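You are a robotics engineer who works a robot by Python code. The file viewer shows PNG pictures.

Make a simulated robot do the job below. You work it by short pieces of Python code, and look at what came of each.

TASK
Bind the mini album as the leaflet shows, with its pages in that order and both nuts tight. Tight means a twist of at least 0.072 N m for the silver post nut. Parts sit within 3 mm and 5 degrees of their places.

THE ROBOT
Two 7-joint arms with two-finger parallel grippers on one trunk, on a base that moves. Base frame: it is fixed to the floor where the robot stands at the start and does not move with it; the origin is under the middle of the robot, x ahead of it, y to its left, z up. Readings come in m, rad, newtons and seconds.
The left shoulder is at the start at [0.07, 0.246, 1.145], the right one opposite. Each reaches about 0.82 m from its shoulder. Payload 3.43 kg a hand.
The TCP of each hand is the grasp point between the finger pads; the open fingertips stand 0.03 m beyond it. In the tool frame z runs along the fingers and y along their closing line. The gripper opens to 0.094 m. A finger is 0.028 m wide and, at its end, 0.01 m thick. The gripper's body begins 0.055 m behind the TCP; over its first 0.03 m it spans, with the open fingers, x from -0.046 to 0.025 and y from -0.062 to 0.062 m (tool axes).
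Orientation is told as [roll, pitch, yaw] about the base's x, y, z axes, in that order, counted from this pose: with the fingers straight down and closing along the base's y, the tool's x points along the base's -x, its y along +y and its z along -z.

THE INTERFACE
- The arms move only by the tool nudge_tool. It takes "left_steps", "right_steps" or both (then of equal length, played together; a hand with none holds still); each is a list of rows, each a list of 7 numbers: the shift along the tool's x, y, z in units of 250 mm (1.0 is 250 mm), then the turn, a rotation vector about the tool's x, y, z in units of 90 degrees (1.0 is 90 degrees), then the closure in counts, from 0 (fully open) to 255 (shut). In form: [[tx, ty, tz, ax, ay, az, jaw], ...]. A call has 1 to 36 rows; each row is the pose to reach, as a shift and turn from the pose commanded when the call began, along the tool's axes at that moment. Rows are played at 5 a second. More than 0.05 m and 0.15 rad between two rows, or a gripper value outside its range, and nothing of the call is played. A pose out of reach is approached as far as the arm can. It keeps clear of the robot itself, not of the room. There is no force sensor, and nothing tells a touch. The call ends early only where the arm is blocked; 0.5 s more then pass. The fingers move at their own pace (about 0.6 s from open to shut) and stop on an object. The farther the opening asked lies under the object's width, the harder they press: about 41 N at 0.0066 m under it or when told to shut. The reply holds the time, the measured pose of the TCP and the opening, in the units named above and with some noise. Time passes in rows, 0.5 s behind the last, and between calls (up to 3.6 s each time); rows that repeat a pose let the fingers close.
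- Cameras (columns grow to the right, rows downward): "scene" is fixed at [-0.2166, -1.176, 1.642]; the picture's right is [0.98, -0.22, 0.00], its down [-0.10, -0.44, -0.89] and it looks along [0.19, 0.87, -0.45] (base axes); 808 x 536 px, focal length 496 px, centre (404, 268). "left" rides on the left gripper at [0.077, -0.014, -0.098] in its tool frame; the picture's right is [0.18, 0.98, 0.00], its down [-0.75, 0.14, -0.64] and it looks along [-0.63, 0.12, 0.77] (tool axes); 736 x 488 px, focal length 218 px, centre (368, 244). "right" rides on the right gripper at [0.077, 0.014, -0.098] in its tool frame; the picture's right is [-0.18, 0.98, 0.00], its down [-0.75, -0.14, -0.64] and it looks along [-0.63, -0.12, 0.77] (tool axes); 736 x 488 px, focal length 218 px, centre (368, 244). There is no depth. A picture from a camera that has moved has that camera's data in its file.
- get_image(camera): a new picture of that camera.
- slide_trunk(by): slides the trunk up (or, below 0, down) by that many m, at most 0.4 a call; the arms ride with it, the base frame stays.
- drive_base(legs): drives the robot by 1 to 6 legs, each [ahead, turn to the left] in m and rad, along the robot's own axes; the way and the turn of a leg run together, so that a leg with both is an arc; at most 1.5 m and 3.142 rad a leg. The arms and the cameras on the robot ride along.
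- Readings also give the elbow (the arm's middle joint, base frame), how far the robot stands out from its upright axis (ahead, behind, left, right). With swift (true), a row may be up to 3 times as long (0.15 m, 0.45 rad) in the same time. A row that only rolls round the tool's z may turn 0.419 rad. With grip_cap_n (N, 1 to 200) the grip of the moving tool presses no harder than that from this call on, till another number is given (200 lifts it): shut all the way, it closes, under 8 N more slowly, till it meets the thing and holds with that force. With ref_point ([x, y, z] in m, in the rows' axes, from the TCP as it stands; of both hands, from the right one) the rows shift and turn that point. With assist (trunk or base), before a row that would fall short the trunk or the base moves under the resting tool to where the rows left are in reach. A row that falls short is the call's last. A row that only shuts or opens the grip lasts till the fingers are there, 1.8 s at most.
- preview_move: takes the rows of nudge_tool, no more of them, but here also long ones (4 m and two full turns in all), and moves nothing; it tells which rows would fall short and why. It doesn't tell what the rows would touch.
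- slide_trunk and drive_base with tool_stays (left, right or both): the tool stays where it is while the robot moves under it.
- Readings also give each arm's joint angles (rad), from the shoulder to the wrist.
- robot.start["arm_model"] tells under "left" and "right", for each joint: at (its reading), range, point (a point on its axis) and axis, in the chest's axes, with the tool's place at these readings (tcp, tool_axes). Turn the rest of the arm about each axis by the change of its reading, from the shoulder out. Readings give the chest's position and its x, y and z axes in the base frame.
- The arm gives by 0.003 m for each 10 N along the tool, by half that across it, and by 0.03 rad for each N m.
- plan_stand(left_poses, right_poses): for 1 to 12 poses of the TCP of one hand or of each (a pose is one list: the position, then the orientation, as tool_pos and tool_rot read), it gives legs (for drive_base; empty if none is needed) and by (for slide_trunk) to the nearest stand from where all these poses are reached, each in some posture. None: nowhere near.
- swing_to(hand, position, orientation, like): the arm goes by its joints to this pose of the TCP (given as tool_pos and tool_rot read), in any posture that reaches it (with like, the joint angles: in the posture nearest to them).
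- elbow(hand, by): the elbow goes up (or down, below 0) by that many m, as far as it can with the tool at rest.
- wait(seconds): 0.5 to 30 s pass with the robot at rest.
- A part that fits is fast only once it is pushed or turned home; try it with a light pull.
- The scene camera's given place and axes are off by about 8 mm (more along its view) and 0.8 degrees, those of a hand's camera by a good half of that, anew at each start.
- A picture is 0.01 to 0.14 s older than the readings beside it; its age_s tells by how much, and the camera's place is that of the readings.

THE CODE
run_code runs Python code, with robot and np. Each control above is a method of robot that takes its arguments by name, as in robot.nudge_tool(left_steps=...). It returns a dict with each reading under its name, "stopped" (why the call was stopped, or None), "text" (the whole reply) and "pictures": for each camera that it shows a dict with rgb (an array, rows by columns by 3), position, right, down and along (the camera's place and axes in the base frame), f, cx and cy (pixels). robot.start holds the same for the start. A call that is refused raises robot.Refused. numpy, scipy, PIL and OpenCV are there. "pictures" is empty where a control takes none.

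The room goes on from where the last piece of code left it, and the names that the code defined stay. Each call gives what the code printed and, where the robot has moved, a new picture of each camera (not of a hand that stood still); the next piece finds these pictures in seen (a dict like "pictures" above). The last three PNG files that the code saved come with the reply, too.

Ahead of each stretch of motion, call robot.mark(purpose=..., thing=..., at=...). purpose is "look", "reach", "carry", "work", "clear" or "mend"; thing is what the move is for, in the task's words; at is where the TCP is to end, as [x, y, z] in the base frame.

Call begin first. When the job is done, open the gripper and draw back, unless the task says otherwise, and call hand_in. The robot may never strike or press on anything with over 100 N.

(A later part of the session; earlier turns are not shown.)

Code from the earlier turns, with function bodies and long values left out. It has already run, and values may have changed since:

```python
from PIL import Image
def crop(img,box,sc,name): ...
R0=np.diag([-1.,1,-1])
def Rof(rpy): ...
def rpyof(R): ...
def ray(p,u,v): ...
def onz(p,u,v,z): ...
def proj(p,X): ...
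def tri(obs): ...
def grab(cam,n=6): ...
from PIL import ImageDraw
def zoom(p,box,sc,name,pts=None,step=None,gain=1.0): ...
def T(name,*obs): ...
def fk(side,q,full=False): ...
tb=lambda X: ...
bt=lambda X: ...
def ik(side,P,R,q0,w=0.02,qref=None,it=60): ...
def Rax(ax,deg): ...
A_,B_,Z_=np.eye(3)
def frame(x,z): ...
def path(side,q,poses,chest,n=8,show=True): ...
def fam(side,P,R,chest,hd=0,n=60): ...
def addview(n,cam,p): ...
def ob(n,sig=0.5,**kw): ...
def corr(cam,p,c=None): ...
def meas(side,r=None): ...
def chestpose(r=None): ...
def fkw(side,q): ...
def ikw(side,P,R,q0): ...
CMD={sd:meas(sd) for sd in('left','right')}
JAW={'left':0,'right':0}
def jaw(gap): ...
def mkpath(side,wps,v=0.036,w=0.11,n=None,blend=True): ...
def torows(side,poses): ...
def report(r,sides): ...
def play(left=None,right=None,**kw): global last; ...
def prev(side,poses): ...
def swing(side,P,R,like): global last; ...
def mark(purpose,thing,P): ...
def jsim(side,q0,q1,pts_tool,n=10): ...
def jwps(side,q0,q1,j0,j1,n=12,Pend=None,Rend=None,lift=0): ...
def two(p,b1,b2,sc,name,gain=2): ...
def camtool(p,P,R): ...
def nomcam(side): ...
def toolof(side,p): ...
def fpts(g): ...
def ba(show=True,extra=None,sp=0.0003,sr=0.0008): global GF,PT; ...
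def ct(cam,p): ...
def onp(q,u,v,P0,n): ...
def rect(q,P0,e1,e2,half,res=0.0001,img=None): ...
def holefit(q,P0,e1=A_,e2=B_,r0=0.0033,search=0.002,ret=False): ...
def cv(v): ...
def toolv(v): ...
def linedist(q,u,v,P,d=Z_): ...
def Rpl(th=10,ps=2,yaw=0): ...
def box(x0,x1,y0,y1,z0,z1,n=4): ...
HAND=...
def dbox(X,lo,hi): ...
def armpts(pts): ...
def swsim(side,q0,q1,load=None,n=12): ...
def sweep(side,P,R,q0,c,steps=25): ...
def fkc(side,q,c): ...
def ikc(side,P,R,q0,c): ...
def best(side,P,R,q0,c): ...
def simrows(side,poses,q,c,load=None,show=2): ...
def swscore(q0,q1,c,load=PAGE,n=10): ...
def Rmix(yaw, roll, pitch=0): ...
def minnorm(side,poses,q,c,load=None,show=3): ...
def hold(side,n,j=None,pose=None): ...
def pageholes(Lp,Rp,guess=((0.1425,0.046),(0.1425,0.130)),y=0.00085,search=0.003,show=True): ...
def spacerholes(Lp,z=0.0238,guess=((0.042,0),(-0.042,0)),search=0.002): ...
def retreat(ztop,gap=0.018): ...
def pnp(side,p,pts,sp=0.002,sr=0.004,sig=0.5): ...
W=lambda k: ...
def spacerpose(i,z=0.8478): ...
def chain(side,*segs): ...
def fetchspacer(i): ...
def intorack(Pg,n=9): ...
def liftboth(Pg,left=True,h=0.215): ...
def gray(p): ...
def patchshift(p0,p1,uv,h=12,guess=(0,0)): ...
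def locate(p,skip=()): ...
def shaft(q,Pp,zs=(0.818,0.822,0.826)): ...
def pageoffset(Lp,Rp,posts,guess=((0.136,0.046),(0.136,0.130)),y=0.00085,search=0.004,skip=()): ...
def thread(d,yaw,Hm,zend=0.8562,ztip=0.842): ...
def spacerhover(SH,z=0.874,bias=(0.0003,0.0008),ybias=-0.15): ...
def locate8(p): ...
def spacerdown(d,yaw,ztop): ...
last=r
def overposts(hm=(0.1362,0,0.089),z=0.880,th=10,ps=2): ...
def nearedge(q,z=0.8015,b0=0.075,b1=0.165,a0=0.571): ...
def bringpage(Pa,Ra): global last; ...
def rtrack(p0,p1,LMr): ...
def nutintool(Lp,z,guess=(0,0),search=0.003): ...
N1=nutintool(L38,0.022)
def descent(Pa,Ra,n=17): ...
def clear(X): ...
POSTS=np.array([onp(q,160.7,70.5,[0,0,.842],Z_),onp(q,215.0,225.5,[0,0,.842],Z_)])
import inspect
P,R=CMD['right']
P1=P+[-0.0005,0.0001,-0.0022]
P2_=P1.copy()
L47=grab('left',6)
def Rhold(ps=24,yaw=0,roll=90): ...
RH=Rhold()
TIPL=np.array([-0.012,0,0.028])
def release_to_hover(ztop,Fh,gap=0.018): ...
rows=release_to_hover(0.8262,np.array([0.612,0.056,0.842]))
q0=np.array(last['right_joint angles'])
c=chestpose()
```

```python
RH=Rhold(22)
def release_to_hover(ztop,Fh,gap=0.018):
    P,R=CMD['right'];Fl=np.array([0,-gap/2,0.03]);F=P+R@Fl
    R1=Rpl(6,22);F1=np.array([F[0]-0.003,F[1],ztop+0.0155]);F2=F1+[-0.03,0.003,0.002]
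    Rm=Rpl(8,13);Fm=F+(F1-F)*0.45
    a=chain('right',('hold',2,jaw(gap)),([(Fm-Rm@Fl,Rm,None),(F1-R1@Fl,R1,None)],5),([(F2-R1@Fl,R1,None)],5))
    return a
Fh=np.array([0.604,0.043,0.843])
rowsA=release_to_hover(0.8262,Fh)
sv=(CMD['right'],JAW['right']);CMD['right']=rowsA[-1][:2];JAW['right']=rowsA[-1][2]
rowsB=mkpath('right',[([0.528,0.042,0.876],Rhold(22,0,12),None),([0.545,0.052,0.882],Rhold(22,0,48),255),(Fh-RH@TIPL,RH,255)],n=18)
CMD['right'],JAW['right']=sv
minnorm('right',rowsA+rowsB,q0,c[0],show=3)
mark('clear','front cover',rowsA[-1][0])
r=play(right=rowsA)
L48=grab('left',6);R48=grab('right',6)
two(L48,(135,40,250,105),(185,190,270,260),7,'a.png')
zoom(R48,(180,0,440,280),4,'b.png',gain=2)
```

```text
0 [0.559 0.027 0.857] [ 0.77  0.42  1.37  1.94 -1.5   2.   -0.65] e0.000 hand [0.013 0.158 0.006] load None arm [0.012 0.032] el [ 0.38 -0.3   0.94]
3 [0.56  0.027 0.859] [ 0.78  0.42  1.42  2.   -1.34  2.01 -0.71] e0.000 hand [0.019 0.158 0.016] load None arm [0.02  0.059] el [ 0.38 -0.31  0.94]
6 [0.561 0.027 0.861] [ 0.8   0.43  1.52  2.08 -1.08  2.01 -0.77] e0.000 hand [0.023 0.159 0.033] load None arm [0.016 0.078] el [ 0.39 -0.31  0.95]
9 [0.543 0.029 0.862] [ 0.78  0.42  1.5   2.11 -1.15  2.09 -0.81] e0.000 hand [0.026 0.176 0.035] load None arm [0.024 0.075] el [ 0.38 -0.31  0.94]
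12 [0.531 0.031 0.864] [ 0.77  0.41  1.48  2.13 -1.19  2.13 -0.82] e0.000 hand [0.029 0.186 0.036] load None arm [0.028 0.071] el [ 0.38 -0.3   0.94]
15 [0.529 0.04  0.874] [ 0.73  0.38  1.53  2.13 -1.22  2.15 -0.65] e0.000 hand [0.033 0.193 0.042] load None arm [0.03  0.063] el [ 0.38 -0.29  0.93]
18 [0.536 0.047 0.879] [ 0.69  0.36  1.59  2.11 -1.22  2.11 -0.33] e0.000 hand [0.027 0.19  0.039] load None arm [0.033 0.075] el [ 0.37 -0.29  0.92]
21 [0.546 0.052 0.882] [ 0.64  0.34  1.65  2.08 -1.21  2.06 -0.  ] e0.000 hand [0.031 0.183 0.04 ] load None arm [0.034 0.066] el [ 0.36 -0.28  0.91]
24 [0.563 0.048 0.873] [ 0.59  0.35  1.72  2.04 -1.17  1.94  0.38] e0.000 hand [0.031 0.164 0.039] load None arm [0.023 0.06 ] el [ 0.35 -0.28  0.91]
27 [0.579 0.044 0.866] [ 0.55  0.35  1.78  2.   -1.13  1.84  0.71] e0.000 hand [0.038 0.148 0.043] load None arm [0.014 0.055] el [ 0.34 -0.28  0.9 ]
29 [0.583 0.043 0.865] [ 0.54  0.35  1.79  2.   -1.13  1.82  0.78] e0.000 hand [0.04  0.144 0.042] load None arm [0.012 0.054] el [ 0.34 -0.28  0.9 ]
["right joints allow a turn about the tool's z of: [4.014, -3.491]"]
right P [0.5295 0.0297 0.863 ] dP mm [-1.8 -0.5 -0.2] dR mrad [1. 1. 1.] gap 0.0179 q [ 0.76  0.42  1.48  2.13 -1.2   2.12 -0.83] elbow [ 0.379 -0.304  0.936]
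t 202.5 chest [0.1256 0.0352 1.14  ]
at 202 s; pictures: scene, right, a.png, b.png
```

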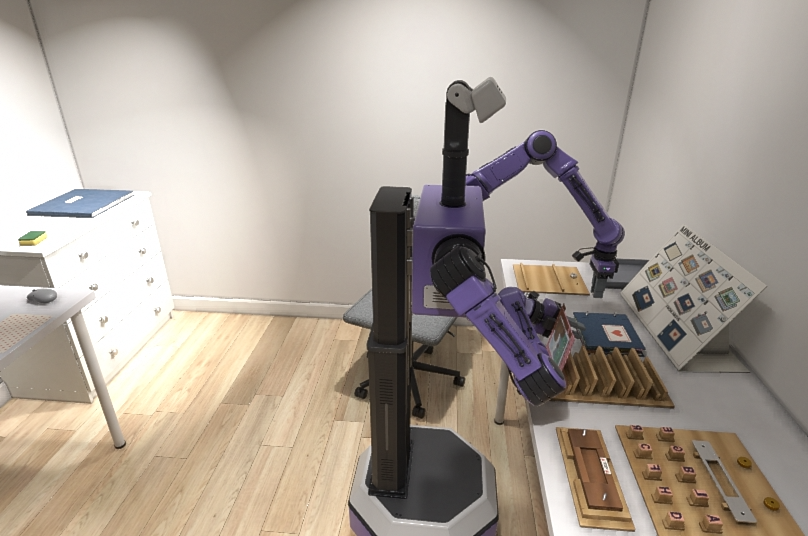

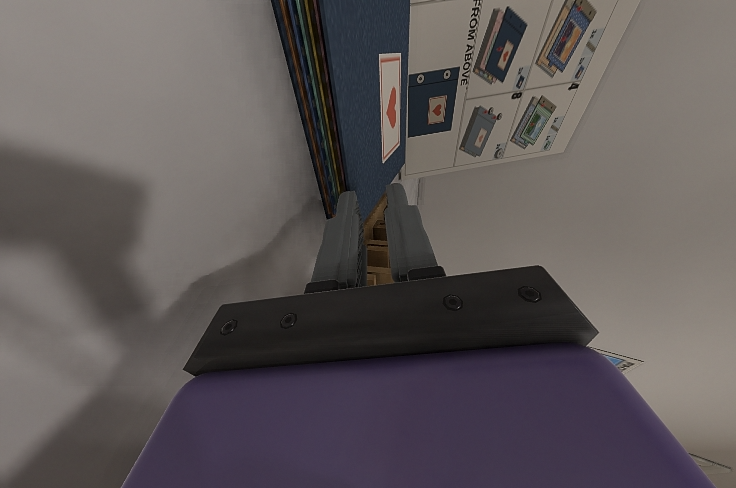

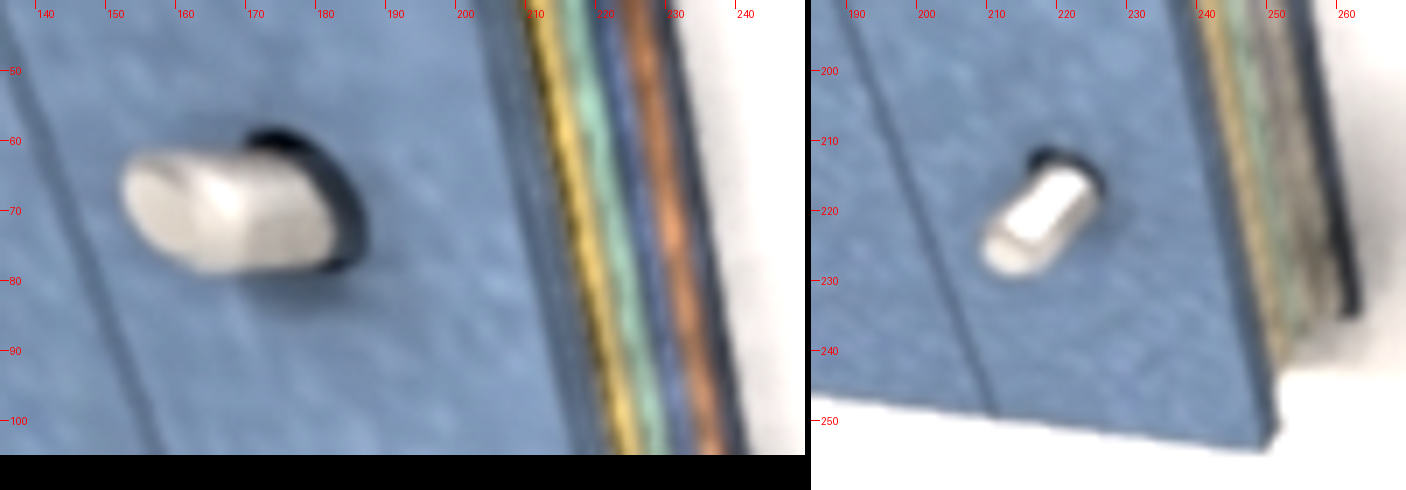

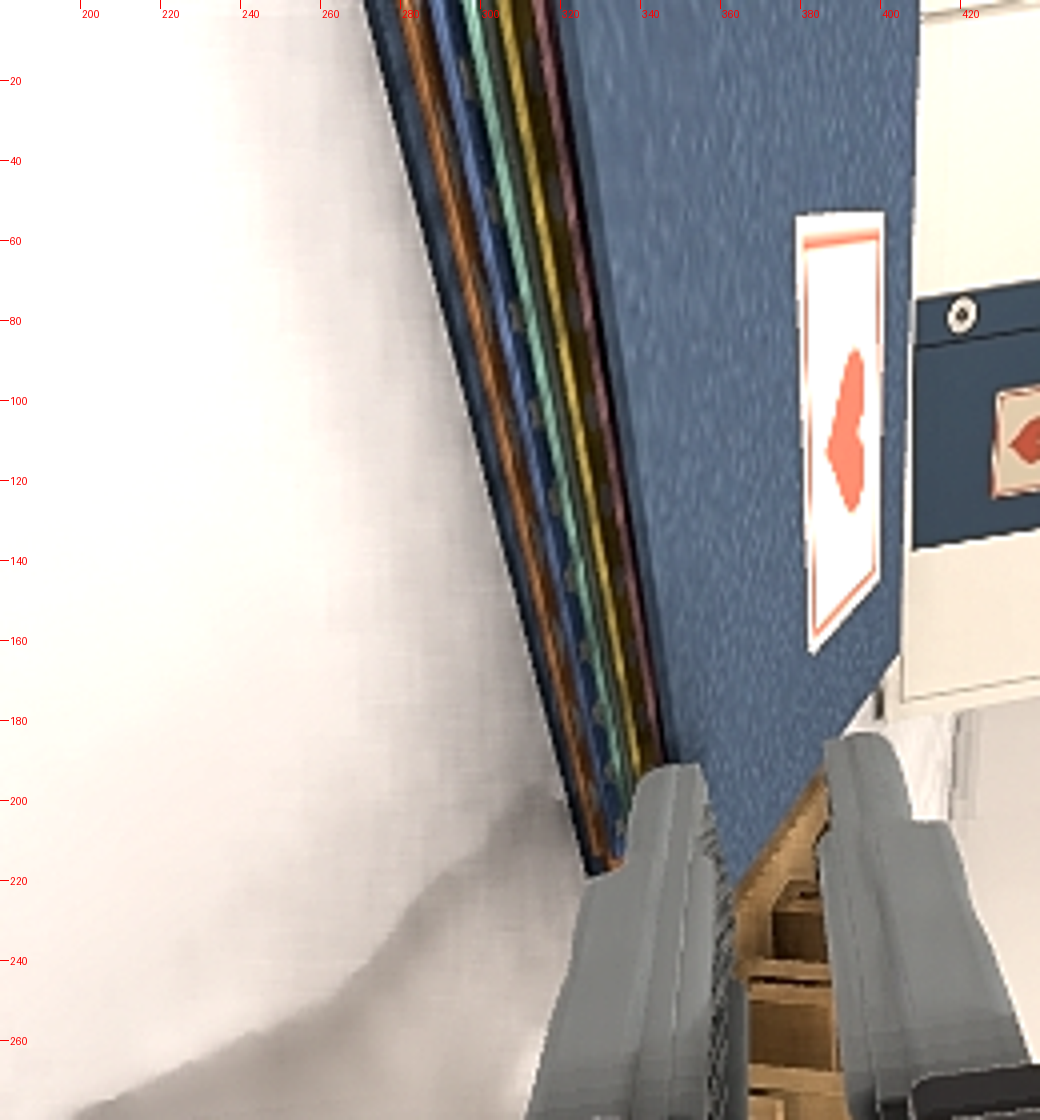

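```python
q,_=locate(L48,skip=(0,7))
pts=[]
for Pp in POSTS:
    for z in (0.842,0.838,0.834,0.830,0.826):
        pts.append(proj(q,[Pp[0],Pp[1],z]))
print(np.round(pts,1))
def circ(C,r,n=24):
    t=np.linspace(0,2*np.pi,n,endpoint=False);return np.array(C)+r*np.stack([np.cos(t),np.sin(t),0*t],1)
def overlay(p,q,box,sc,name,curves,gain=2):
    zoom(p,box,sc,name,gain=gain);im=Image.open(name);d=ImageDraw.Draw(im)
    for X,col in curves:
        uv=(proj(q,X)-np.array(box[:2]))*sc
        for u,v in uv: d.ellipse([u-1.2,v-1.2,u+1.2,v+1.2],fill=col)
    im.save(name)
cur=[]
for Pp in POSTS:
    cur+=[(circ([Pp[0],Pp[1],0.842],0.002),(255,0,0)),(circ([Pp[0],Pp[1],0.830],0.003),(0,255,0)),(circ([Pp[0],Pp[1],0.833],0.003),(255,255,0))]
overlay(L48,q,(140,45,200,95),16,'a.png',cur)
overlay(L48,q,(198,200,238,240),20,'b.png',cur)
qr=ct('right',R48)
# near edge of the stack in the right camera
for v in (10,100,170):
    print(v,[np.round(onp(qr,u,v,[0.5705,0,0],A_),4).tolist() for u in ()])
im,x,y=rect(qr,np.array([0.5712,0.07,0.816]),-B_,-Z_,(0.07,0.022),0.0001)
Image.fromarray(np.clip(im*2.2,0,255).astype(np.uint8)).save('c.png')
```

```text
7 features pnp [ 0.6 -1.5 -0.6 -0.2 -1.1 -1.6] res [0.3 0.4 0.2 0.1 0.3 0.3 0.1]
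[[161.4  71. ]
 [167.8  70.7]
 [173.8  70.4]
 [179.5  70.1]
 [184.8  69.8]
 [215.3 225.5]
 [218.4 222.2]
 [221.4 219. ]
 [224.2 215.9]
 [226.9 213. ]]
10 []
100 []
170 []
at 202 s; pictures: a.png, b.png, c.png
```

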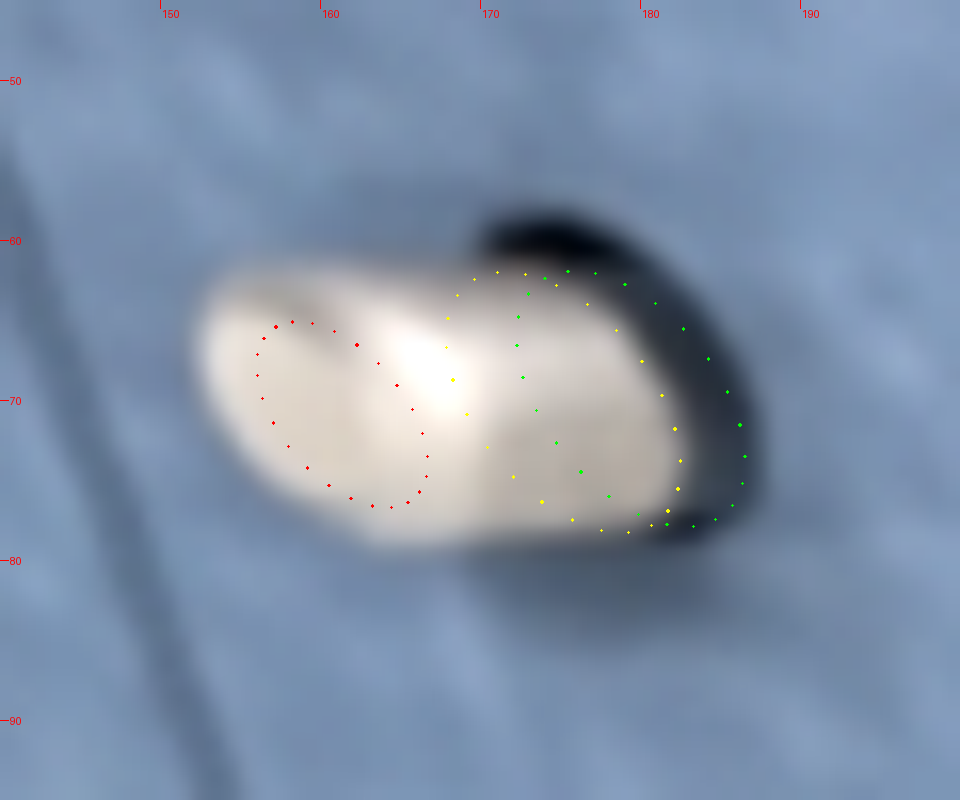

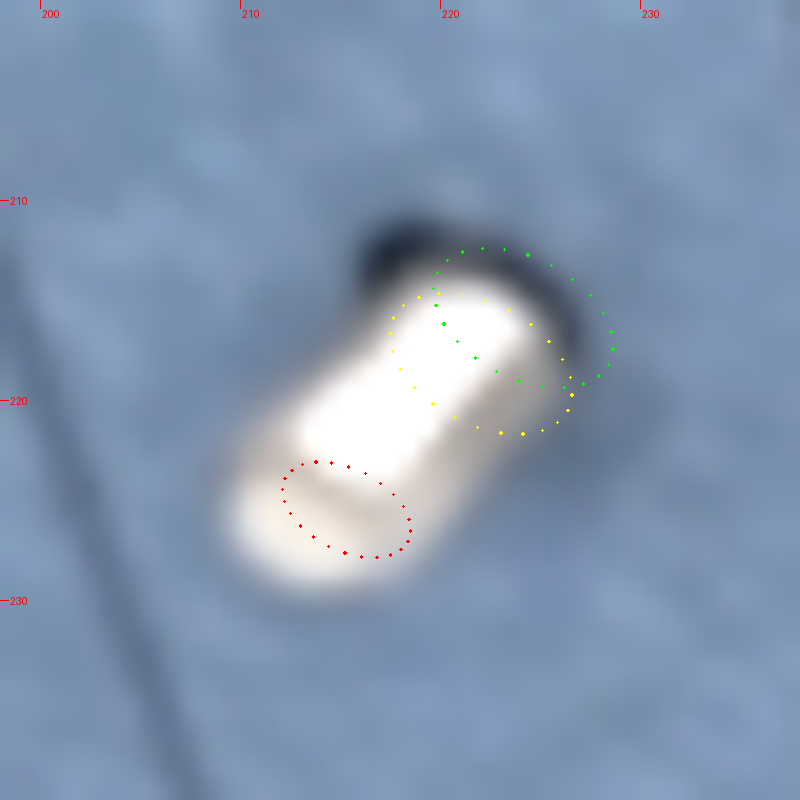

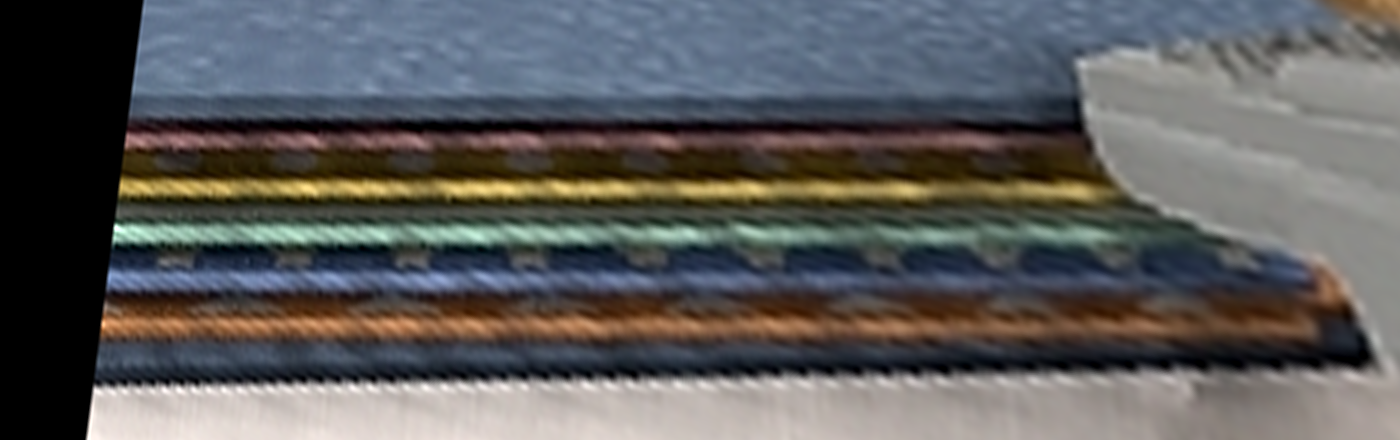

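```python
Fh=np.array([0.604,0.043,0.841])
rowsB=mkpath('right',[([0.530,0.042,0.876],Rhold(22,0,14),None),([0.547,0.050,0.881],Rhold(22,0,50),255),(Fh-RH@TIPL,RH,255)],n=17)
mark('reach','front cover (to steady the album)',rowsB[-1][0])
r=play(right=rowsB)
R49=grab('right',6);L49=grab('left',6)
Image.fromarray(np.clip(R49['rgb']*1.6,0,255).astype(np.uint8)).resize((1472,976),Image.BICUBIC).save('a.png')
Image.fromarray(np.clip(L49['rgb']*1.3,0,255).astype(np.uint8)).resize((1472,976),Image.BICUBIC).save('b.png')
zoom(seen['scene'] if 'scene' in seen else r['pictures']['scene'],(480,220,680,390),6,'c.png') if False else zoom(r['pictures']['scene'],(480,220,680,390),6,'c.png',gain=1.3)
```

```text
["right joints allow a turn about the tool's z of: [2.443, -5.236]"]
right P [0.5817 0.0429 0.862 ] dP mm [-0.8 -0.1 -0.6] dR mrad [ 2. -0.  2.] gap 0.0002 q [ 0.54  0.35  1.78  1.99 -1.13  1.82  0.8 ] elbow [ 0.344 -0.286  0.903]
t 206.3 chest [0.1256 0.0352 1.1395]
Traceback (most recent call last):
  File "code102", line 9, in <module>
    zoom(seen['scene'] if 'scene' in seen else r['pictures']['scene'],(480,220,680,390),6,'c.png') if False else zoom(r['pictures']['scene'],(480,220,680,390),6,'c.png',gain=1.3)
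                                                                                                                      ~~~~~~~~~~~~~^^^^^^^^^
KeyError: 'scene'
at 206 s; pictures: scene, right, a.png, b.png
```

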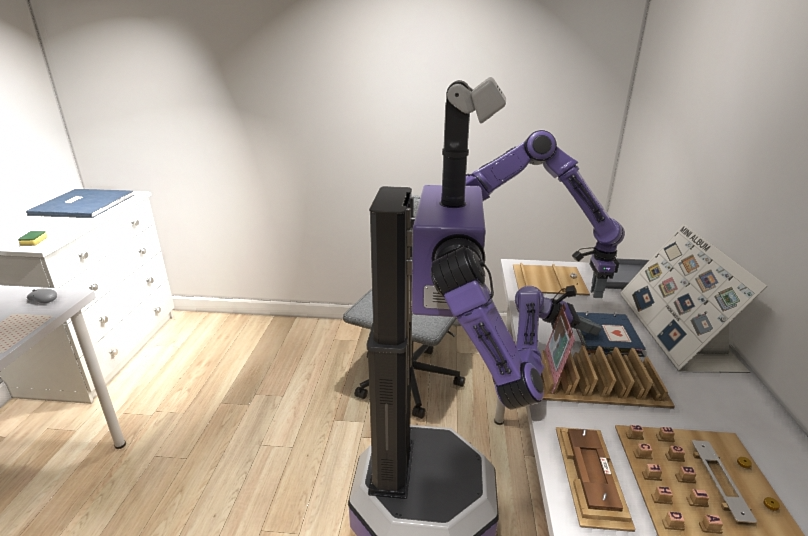

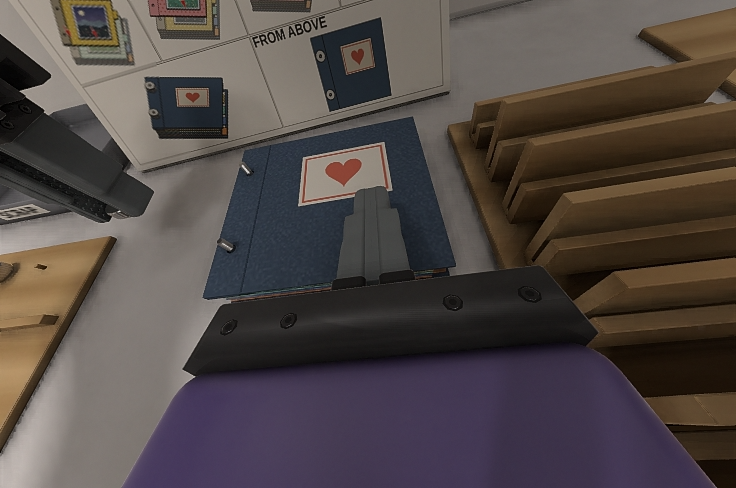

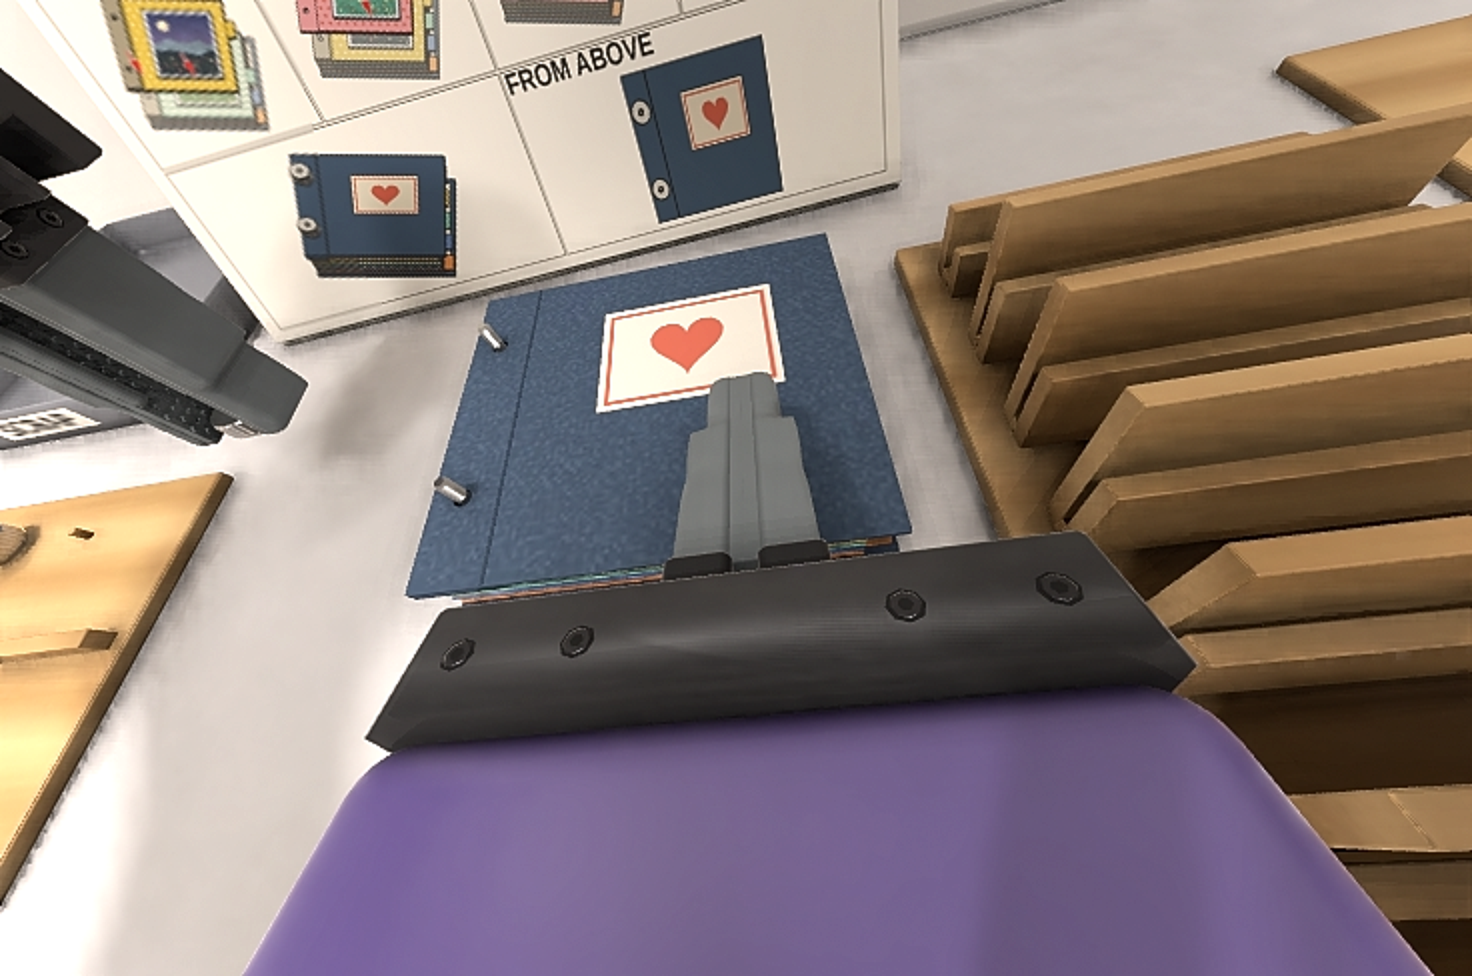

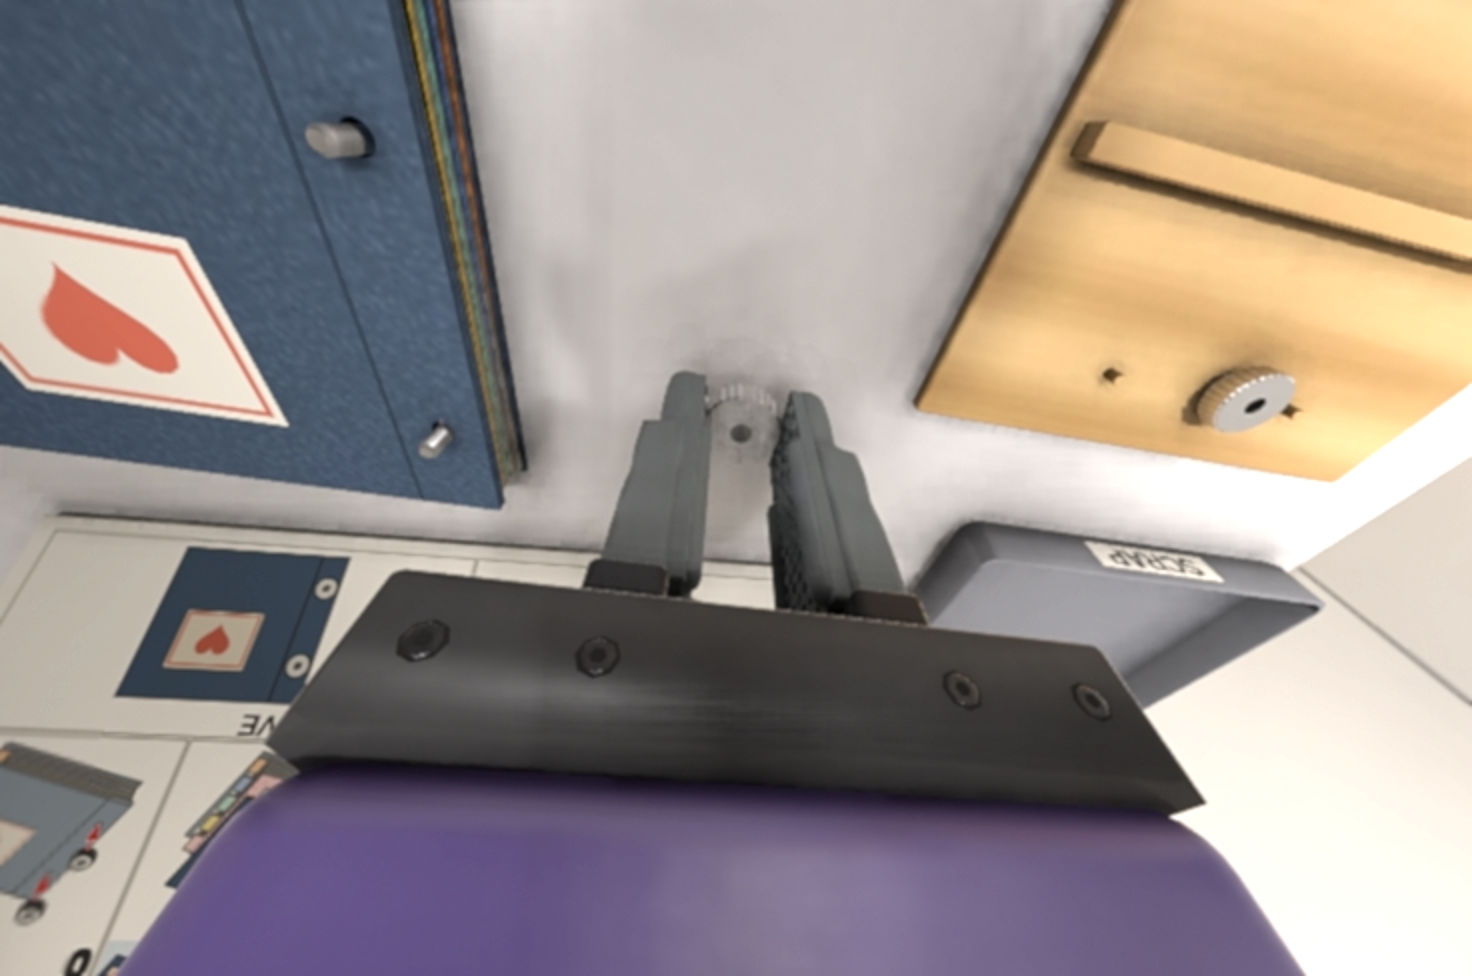

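```python
S49=grab('scene',6)
zoom(S49,(490,230,660,380),7,'c.png',gain=1.3)
two(R49,(205,228,250,262),(228,152,268,186),16,'a.png',gain=2)
zoom(R49,(70,160,170,235),12,'b.png',gain=2.2)
qr=ct('right',R49);ql,_=locate(L49,skip=(0,7))
for Pp in POSTS: print(proj(qr,Pp),proj(qr,Pp-[0,0,0.011]))
Pl,Rl=toolof('left',L49);print(Pl,[proj(qr,Pl+Rl@[x,0,z]) for x,z in((0.012,0.022),(0.012,0.03),(0.0,0.036))])
```

```text
7 features pnp [ 0.6 -1.4 -0.7 -0.2 -1.3 -1.8] res [0.2 0.5 0.2 0.2 0.2 0.4 0.1]
[221.0933 242.7788] [231.5659 249.1345]
[241.0686 164.6968] [248.6848 173.3744]
[0.659  0.265  0.8754] [array([112.472 , 212.6835]), array([123.2997, 217.9503]), array([136.6046, 210.9894])]
at 206 s; pictures: c.png, a.png, b.png
```

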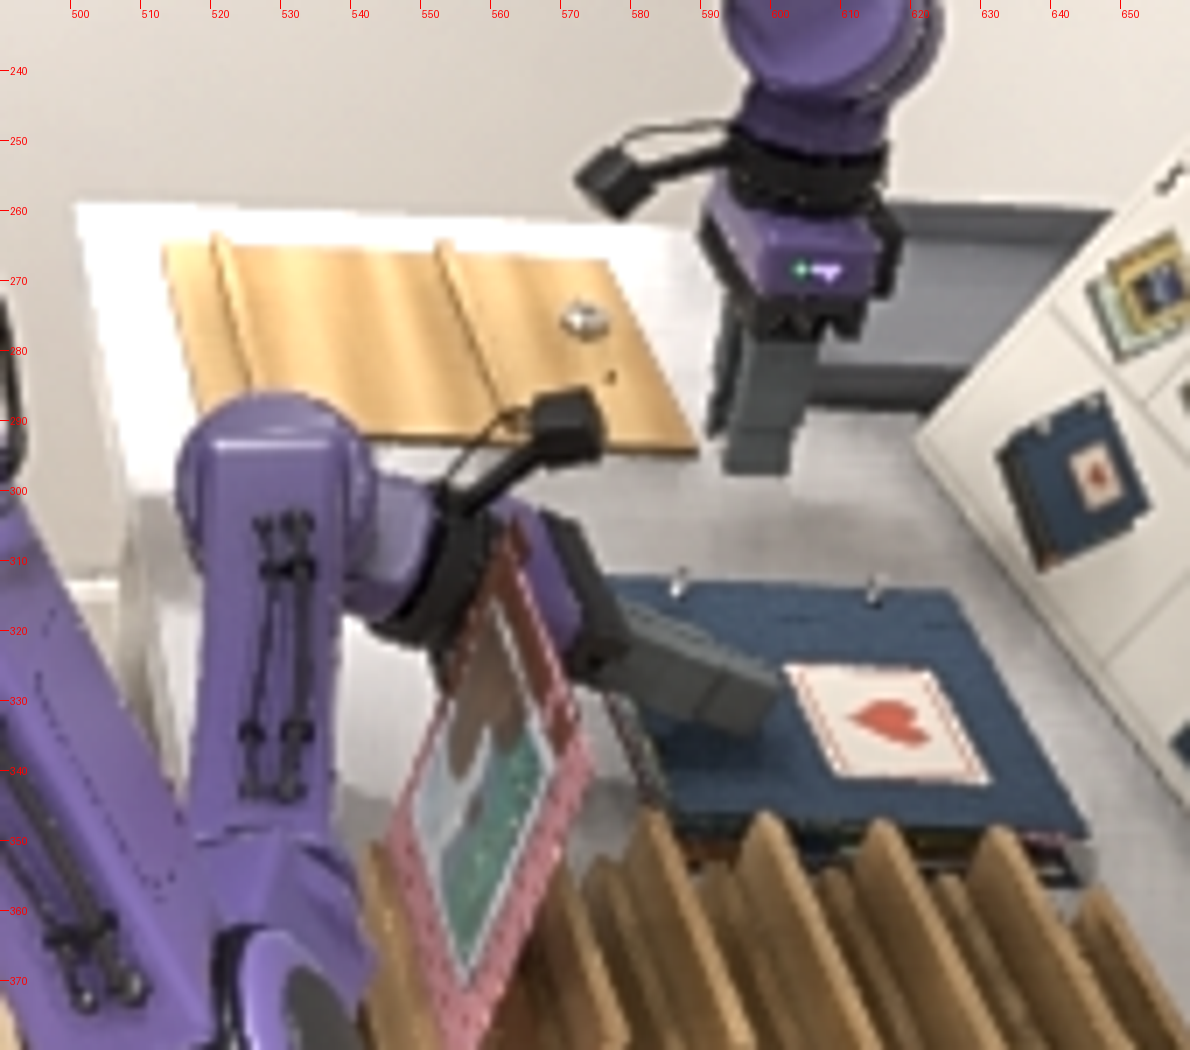

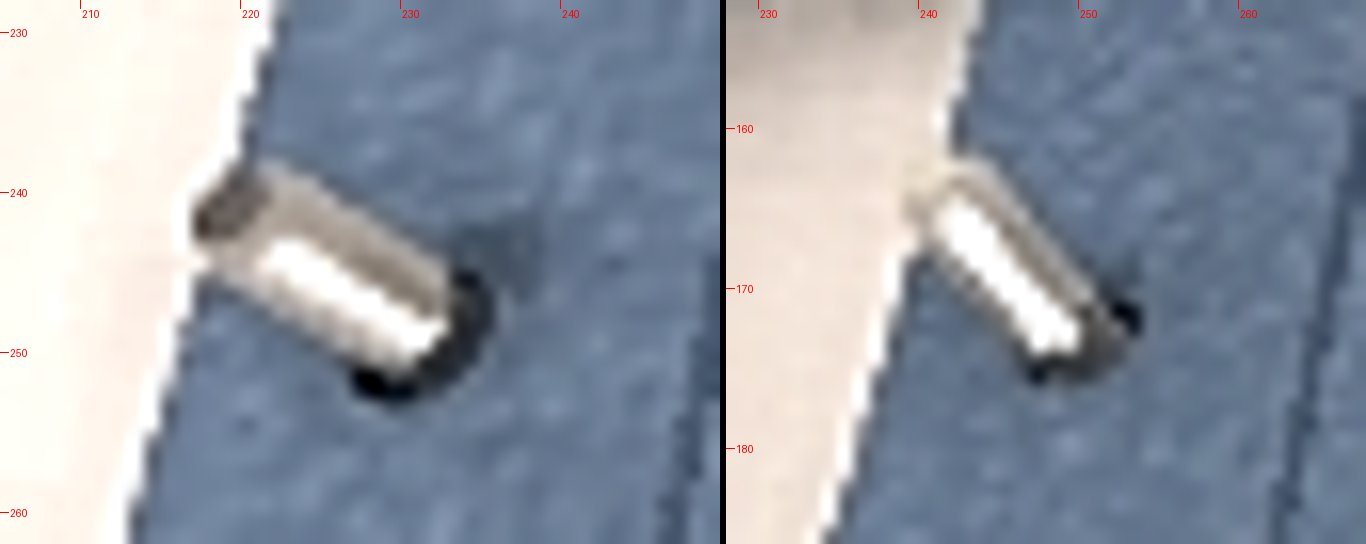

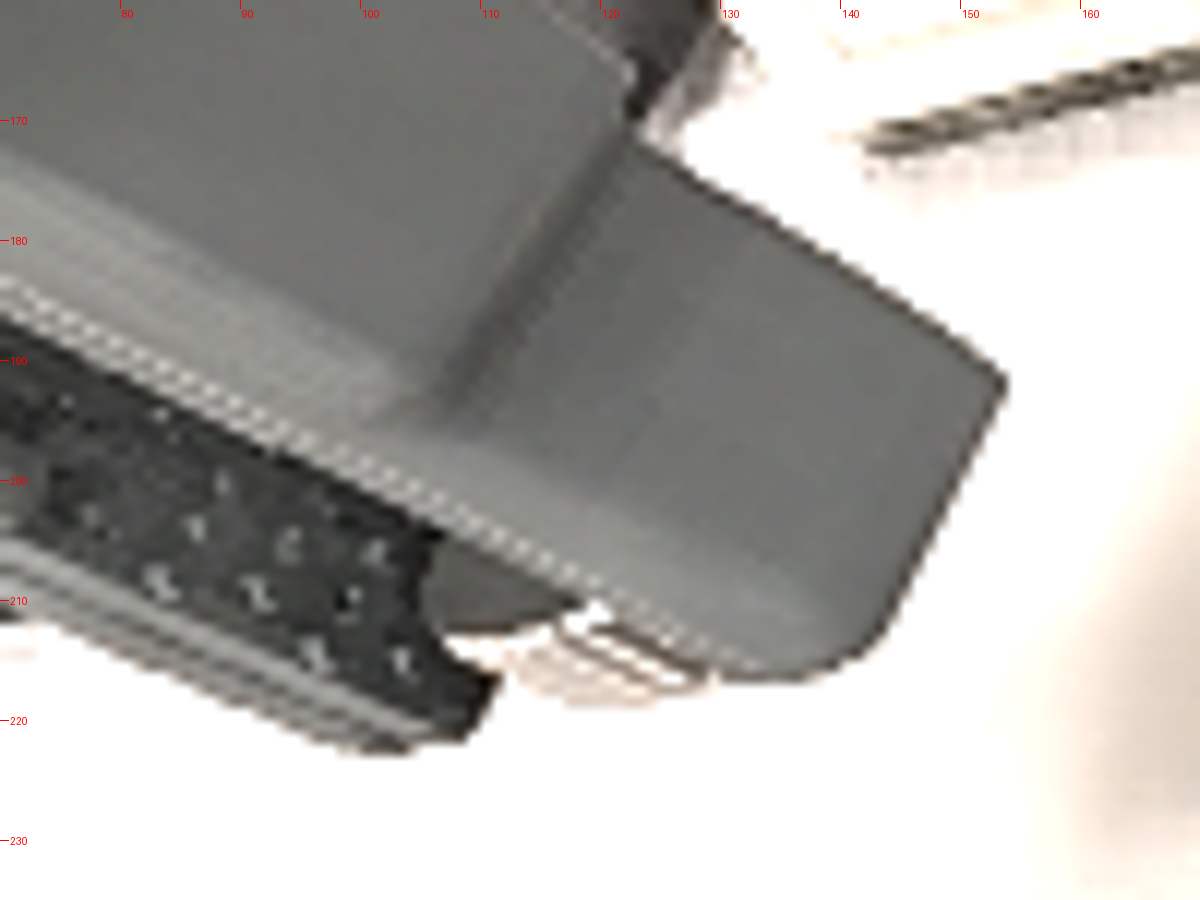

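```python
print(W('n1'),W('n2'),proj(ql,W('n1')),proj(ql,W('n2')))
zoom(L49,(540,165,665,230),10,'a.png',gain=1.3,pts=[proj(ql,W('n1')),proj(ql,W('n2'))])
zoom(R49,(0,245,70,295),14,'b.png',gain=1.5,pts=[proj(qr,W('n1')),proj(qr,W('n2'))])
def tri(obs):
    A=np.zeros((3,3));b=np.zeros(3)
    for q,uv in obs:
        o,d=ray(q,*uv);d=d/np.linalg.norm(d);M=np.eye(3)-np.outer(d,d);A+=M;b+=M@o
    X=np.linalg.solve(A,b);return X,[np.round(proj(q,X)-uv,1).tolist() for q,uv in obs]
print('tip near',tri([(ql,(158.3,70.2)),(qr,(219.4,241.1))]))
print('tip far',tri([(ql,(213.3,226.3)),(qr,(240.2,163.6))]))
zoom(L49,(80,85,160,220),7,'c.png',gain=1.5)
```

```text
[0.6192 0.3936 0.8203] [0.6302 0.4562 0.8202] [565.9127 174.7757] [627.4829 204.0147]
tip near (array([0.6065, 0.1612, 0.8439]), [[-0.1, 0.8], [-0.1, 0.4]])
tip far (array([0.6901, 0.163 , 0.8437]), [[0.1, -0.1], [-0.0, -0.1]])
at 206 s; pictures: a.png, b.png, c.png
```

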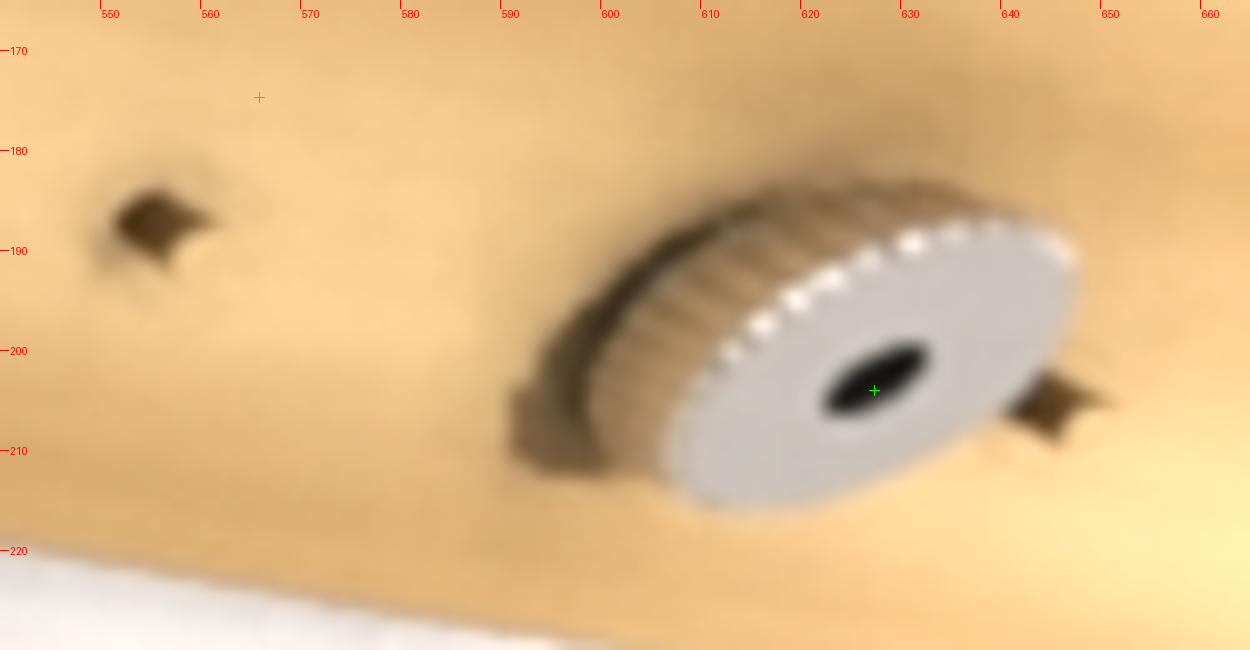

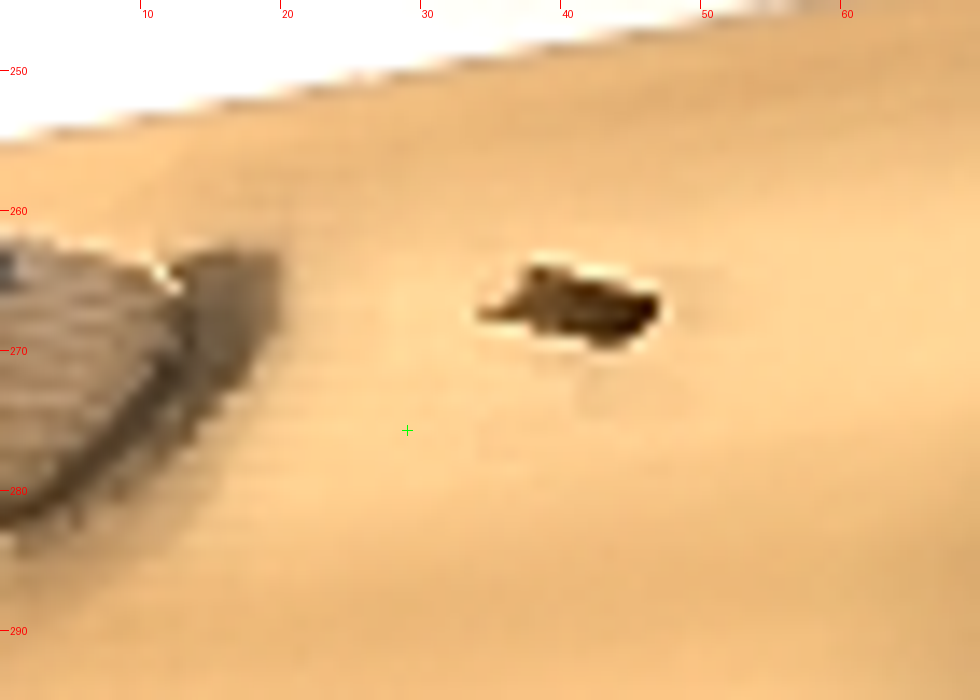

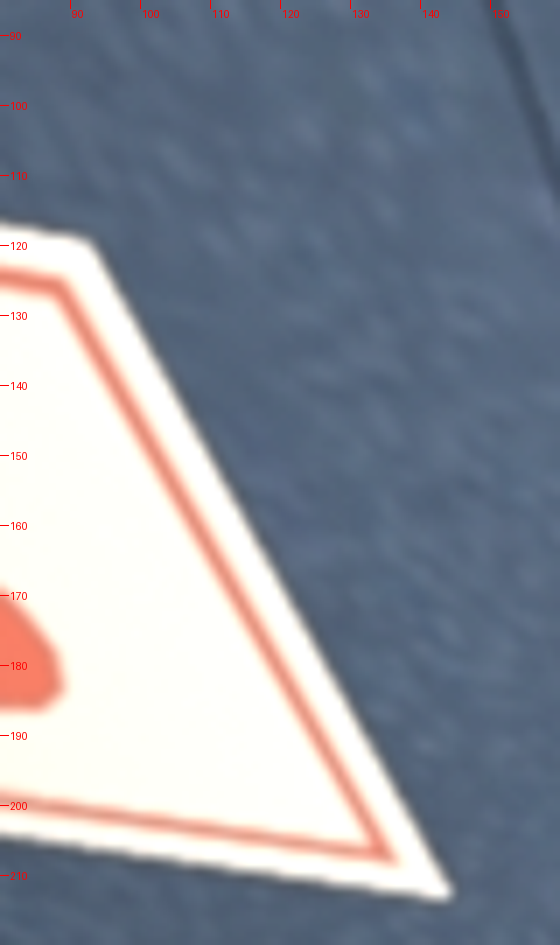

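```python
print('label near',tri([(ql,(93.0,119.2)),(qr,(298.6,206.0))]))
print('label far',tri([(ql,(144.6,213.4)),(qr,(302.7,157.0))]))
zoom(R49,(290,135,400,215),10,'a.png',gain=1.5,pts=[(298.6,206.0),(302.7,157.0)])
POSTS=np.array([[0.6065,0.1612,0.8438],[0.6902,0.1631,0.8438]])
def Rturn(deg): return Rax(Z_,deg)@R0
print(N1)
qL=np.array(last['left_joint angles'])
def above(Pp,deg,z,N=N1):
    R=Rturn(deg);P=np.array([Pp[0],Pp[1],z])-R@[N[0],N[1],0];return P,R
Ph,Rh=above(POSTS[0],122,0.906)
rows=mkpath('left',[([0.648,0.245,0.896],Rturn(30),None),(Ph,Rh,None)],n=20)
minnorm('left',rows,qL,chestpose()[0],show=4)
prev('left',rows)
```

```text
label near (array([0.6384, 0.1076, 0.8305]), [[-0.3, 0.8], [-0.0, 0.5]])
label far (array([0.6986, 0.1081, 0.8308]), [[-0.0, 0.1], [0.0, 0.1]])
[ 0.0007 -0.0002  0.022 ]
0 [0.657 0.264 0.877] [ 2.27  0.33  0.3   1.67 -0.44 -0.87  0.73] e0.000 hand [0.265 0.093 0.049] load None arm [0.322 0.221] el [0.43 0.36 1.3 ]
4 [0.65  0.25  0.891] [ 2.33  0.23  0.24  1.71 -0.3  -0.84  1.05] e0.000 hand [0.249 0.103 0.063] load None arm [0.315 0.235] el [0.42 0.34 1.31]
8 [0.637 0.224 0.899] [ 2.4   0.07  0.19  1.76 -0.09 -0.78  1.48] e0.000 hand [0.216 0.117 0.071] load None arm [0.29  0.243] el [0.42 0.29 1.33]
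12 [0.623 0.196 0.902] [ 2.45 -0.09  0.16  1.8   0.13 -0.74  1.9 ] e0.000 hand [0.179 0.133 0.074] load None arm [0.263 0.246] el [0.41 0.25 1.34]
16 [0.61  0.169 0.905] [ 2.5  -0.23  0.15  1.84  0.36 -0.74  2.31] e0.000 hand [0.155 0.144 0.077] load None arm [0.237 0.249] el [0.39 0.21 1.35]
19 [0.606 0.162 0.906] [ 2.51 -0.28  0.14  1.84  0.42 -0.75  2.44] e0.000 hand [0.152 0.147 0.078] load None arm [0.23 0.25] el [0.38 0.19 1.35]
every row is in reach
at 206 s; pictures: scene, a.png
```

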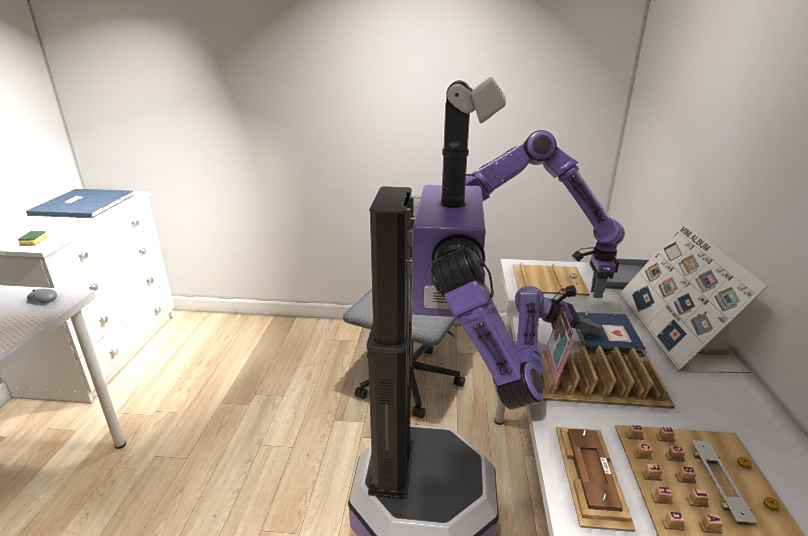

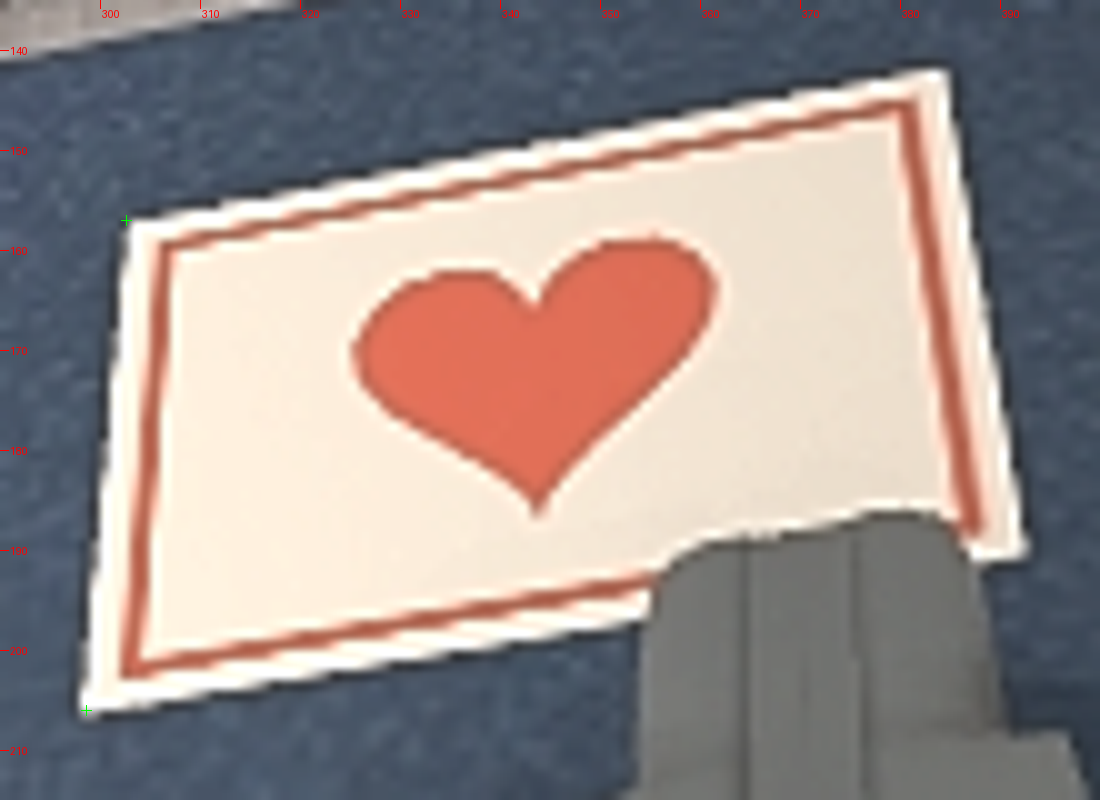

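```python
Ph,Rh=above(POSTS[0],140,0.906)
rows=mkpath('left',[([0.648,0.245,0.895],Rturn(32),None),(Ph,Rh,None)],n=22)
mark('carry','silver post nut',Ph)
r=play(left=rows)
L50=grab('left',8);R50=grab('right',8)
Image.fromarray(np.clip(L50['rgb']*1.4,0,255).astype(np.uint8)).resize((1472,976),Image.BICUBIC).save('a.png')
zoom(L50,(320,140,420,250),9,'b.png',gain=1.6)
zoom(R50,(100,130,300,290),6,'c.png',gain=1.8)
```

```text
["left joints allow a turn about the tool's z of: [6.283, 0.0]"]
left P [0.6071 0.1607 0.9051] dP mm [ 1.2 -0.8 -0.9] dR mrad [ 1. -1.  4.] gap 0.0237 q [ 2.51 -0.27  0.16  1.84  0.39 -0.74  2.78] elbow [0.387 0.196 1.349]
t 211.2 chest [0.1274 0.0361 1.1407]
at 211 s; pictures: scene, left, a.png, b.png, c.png
```

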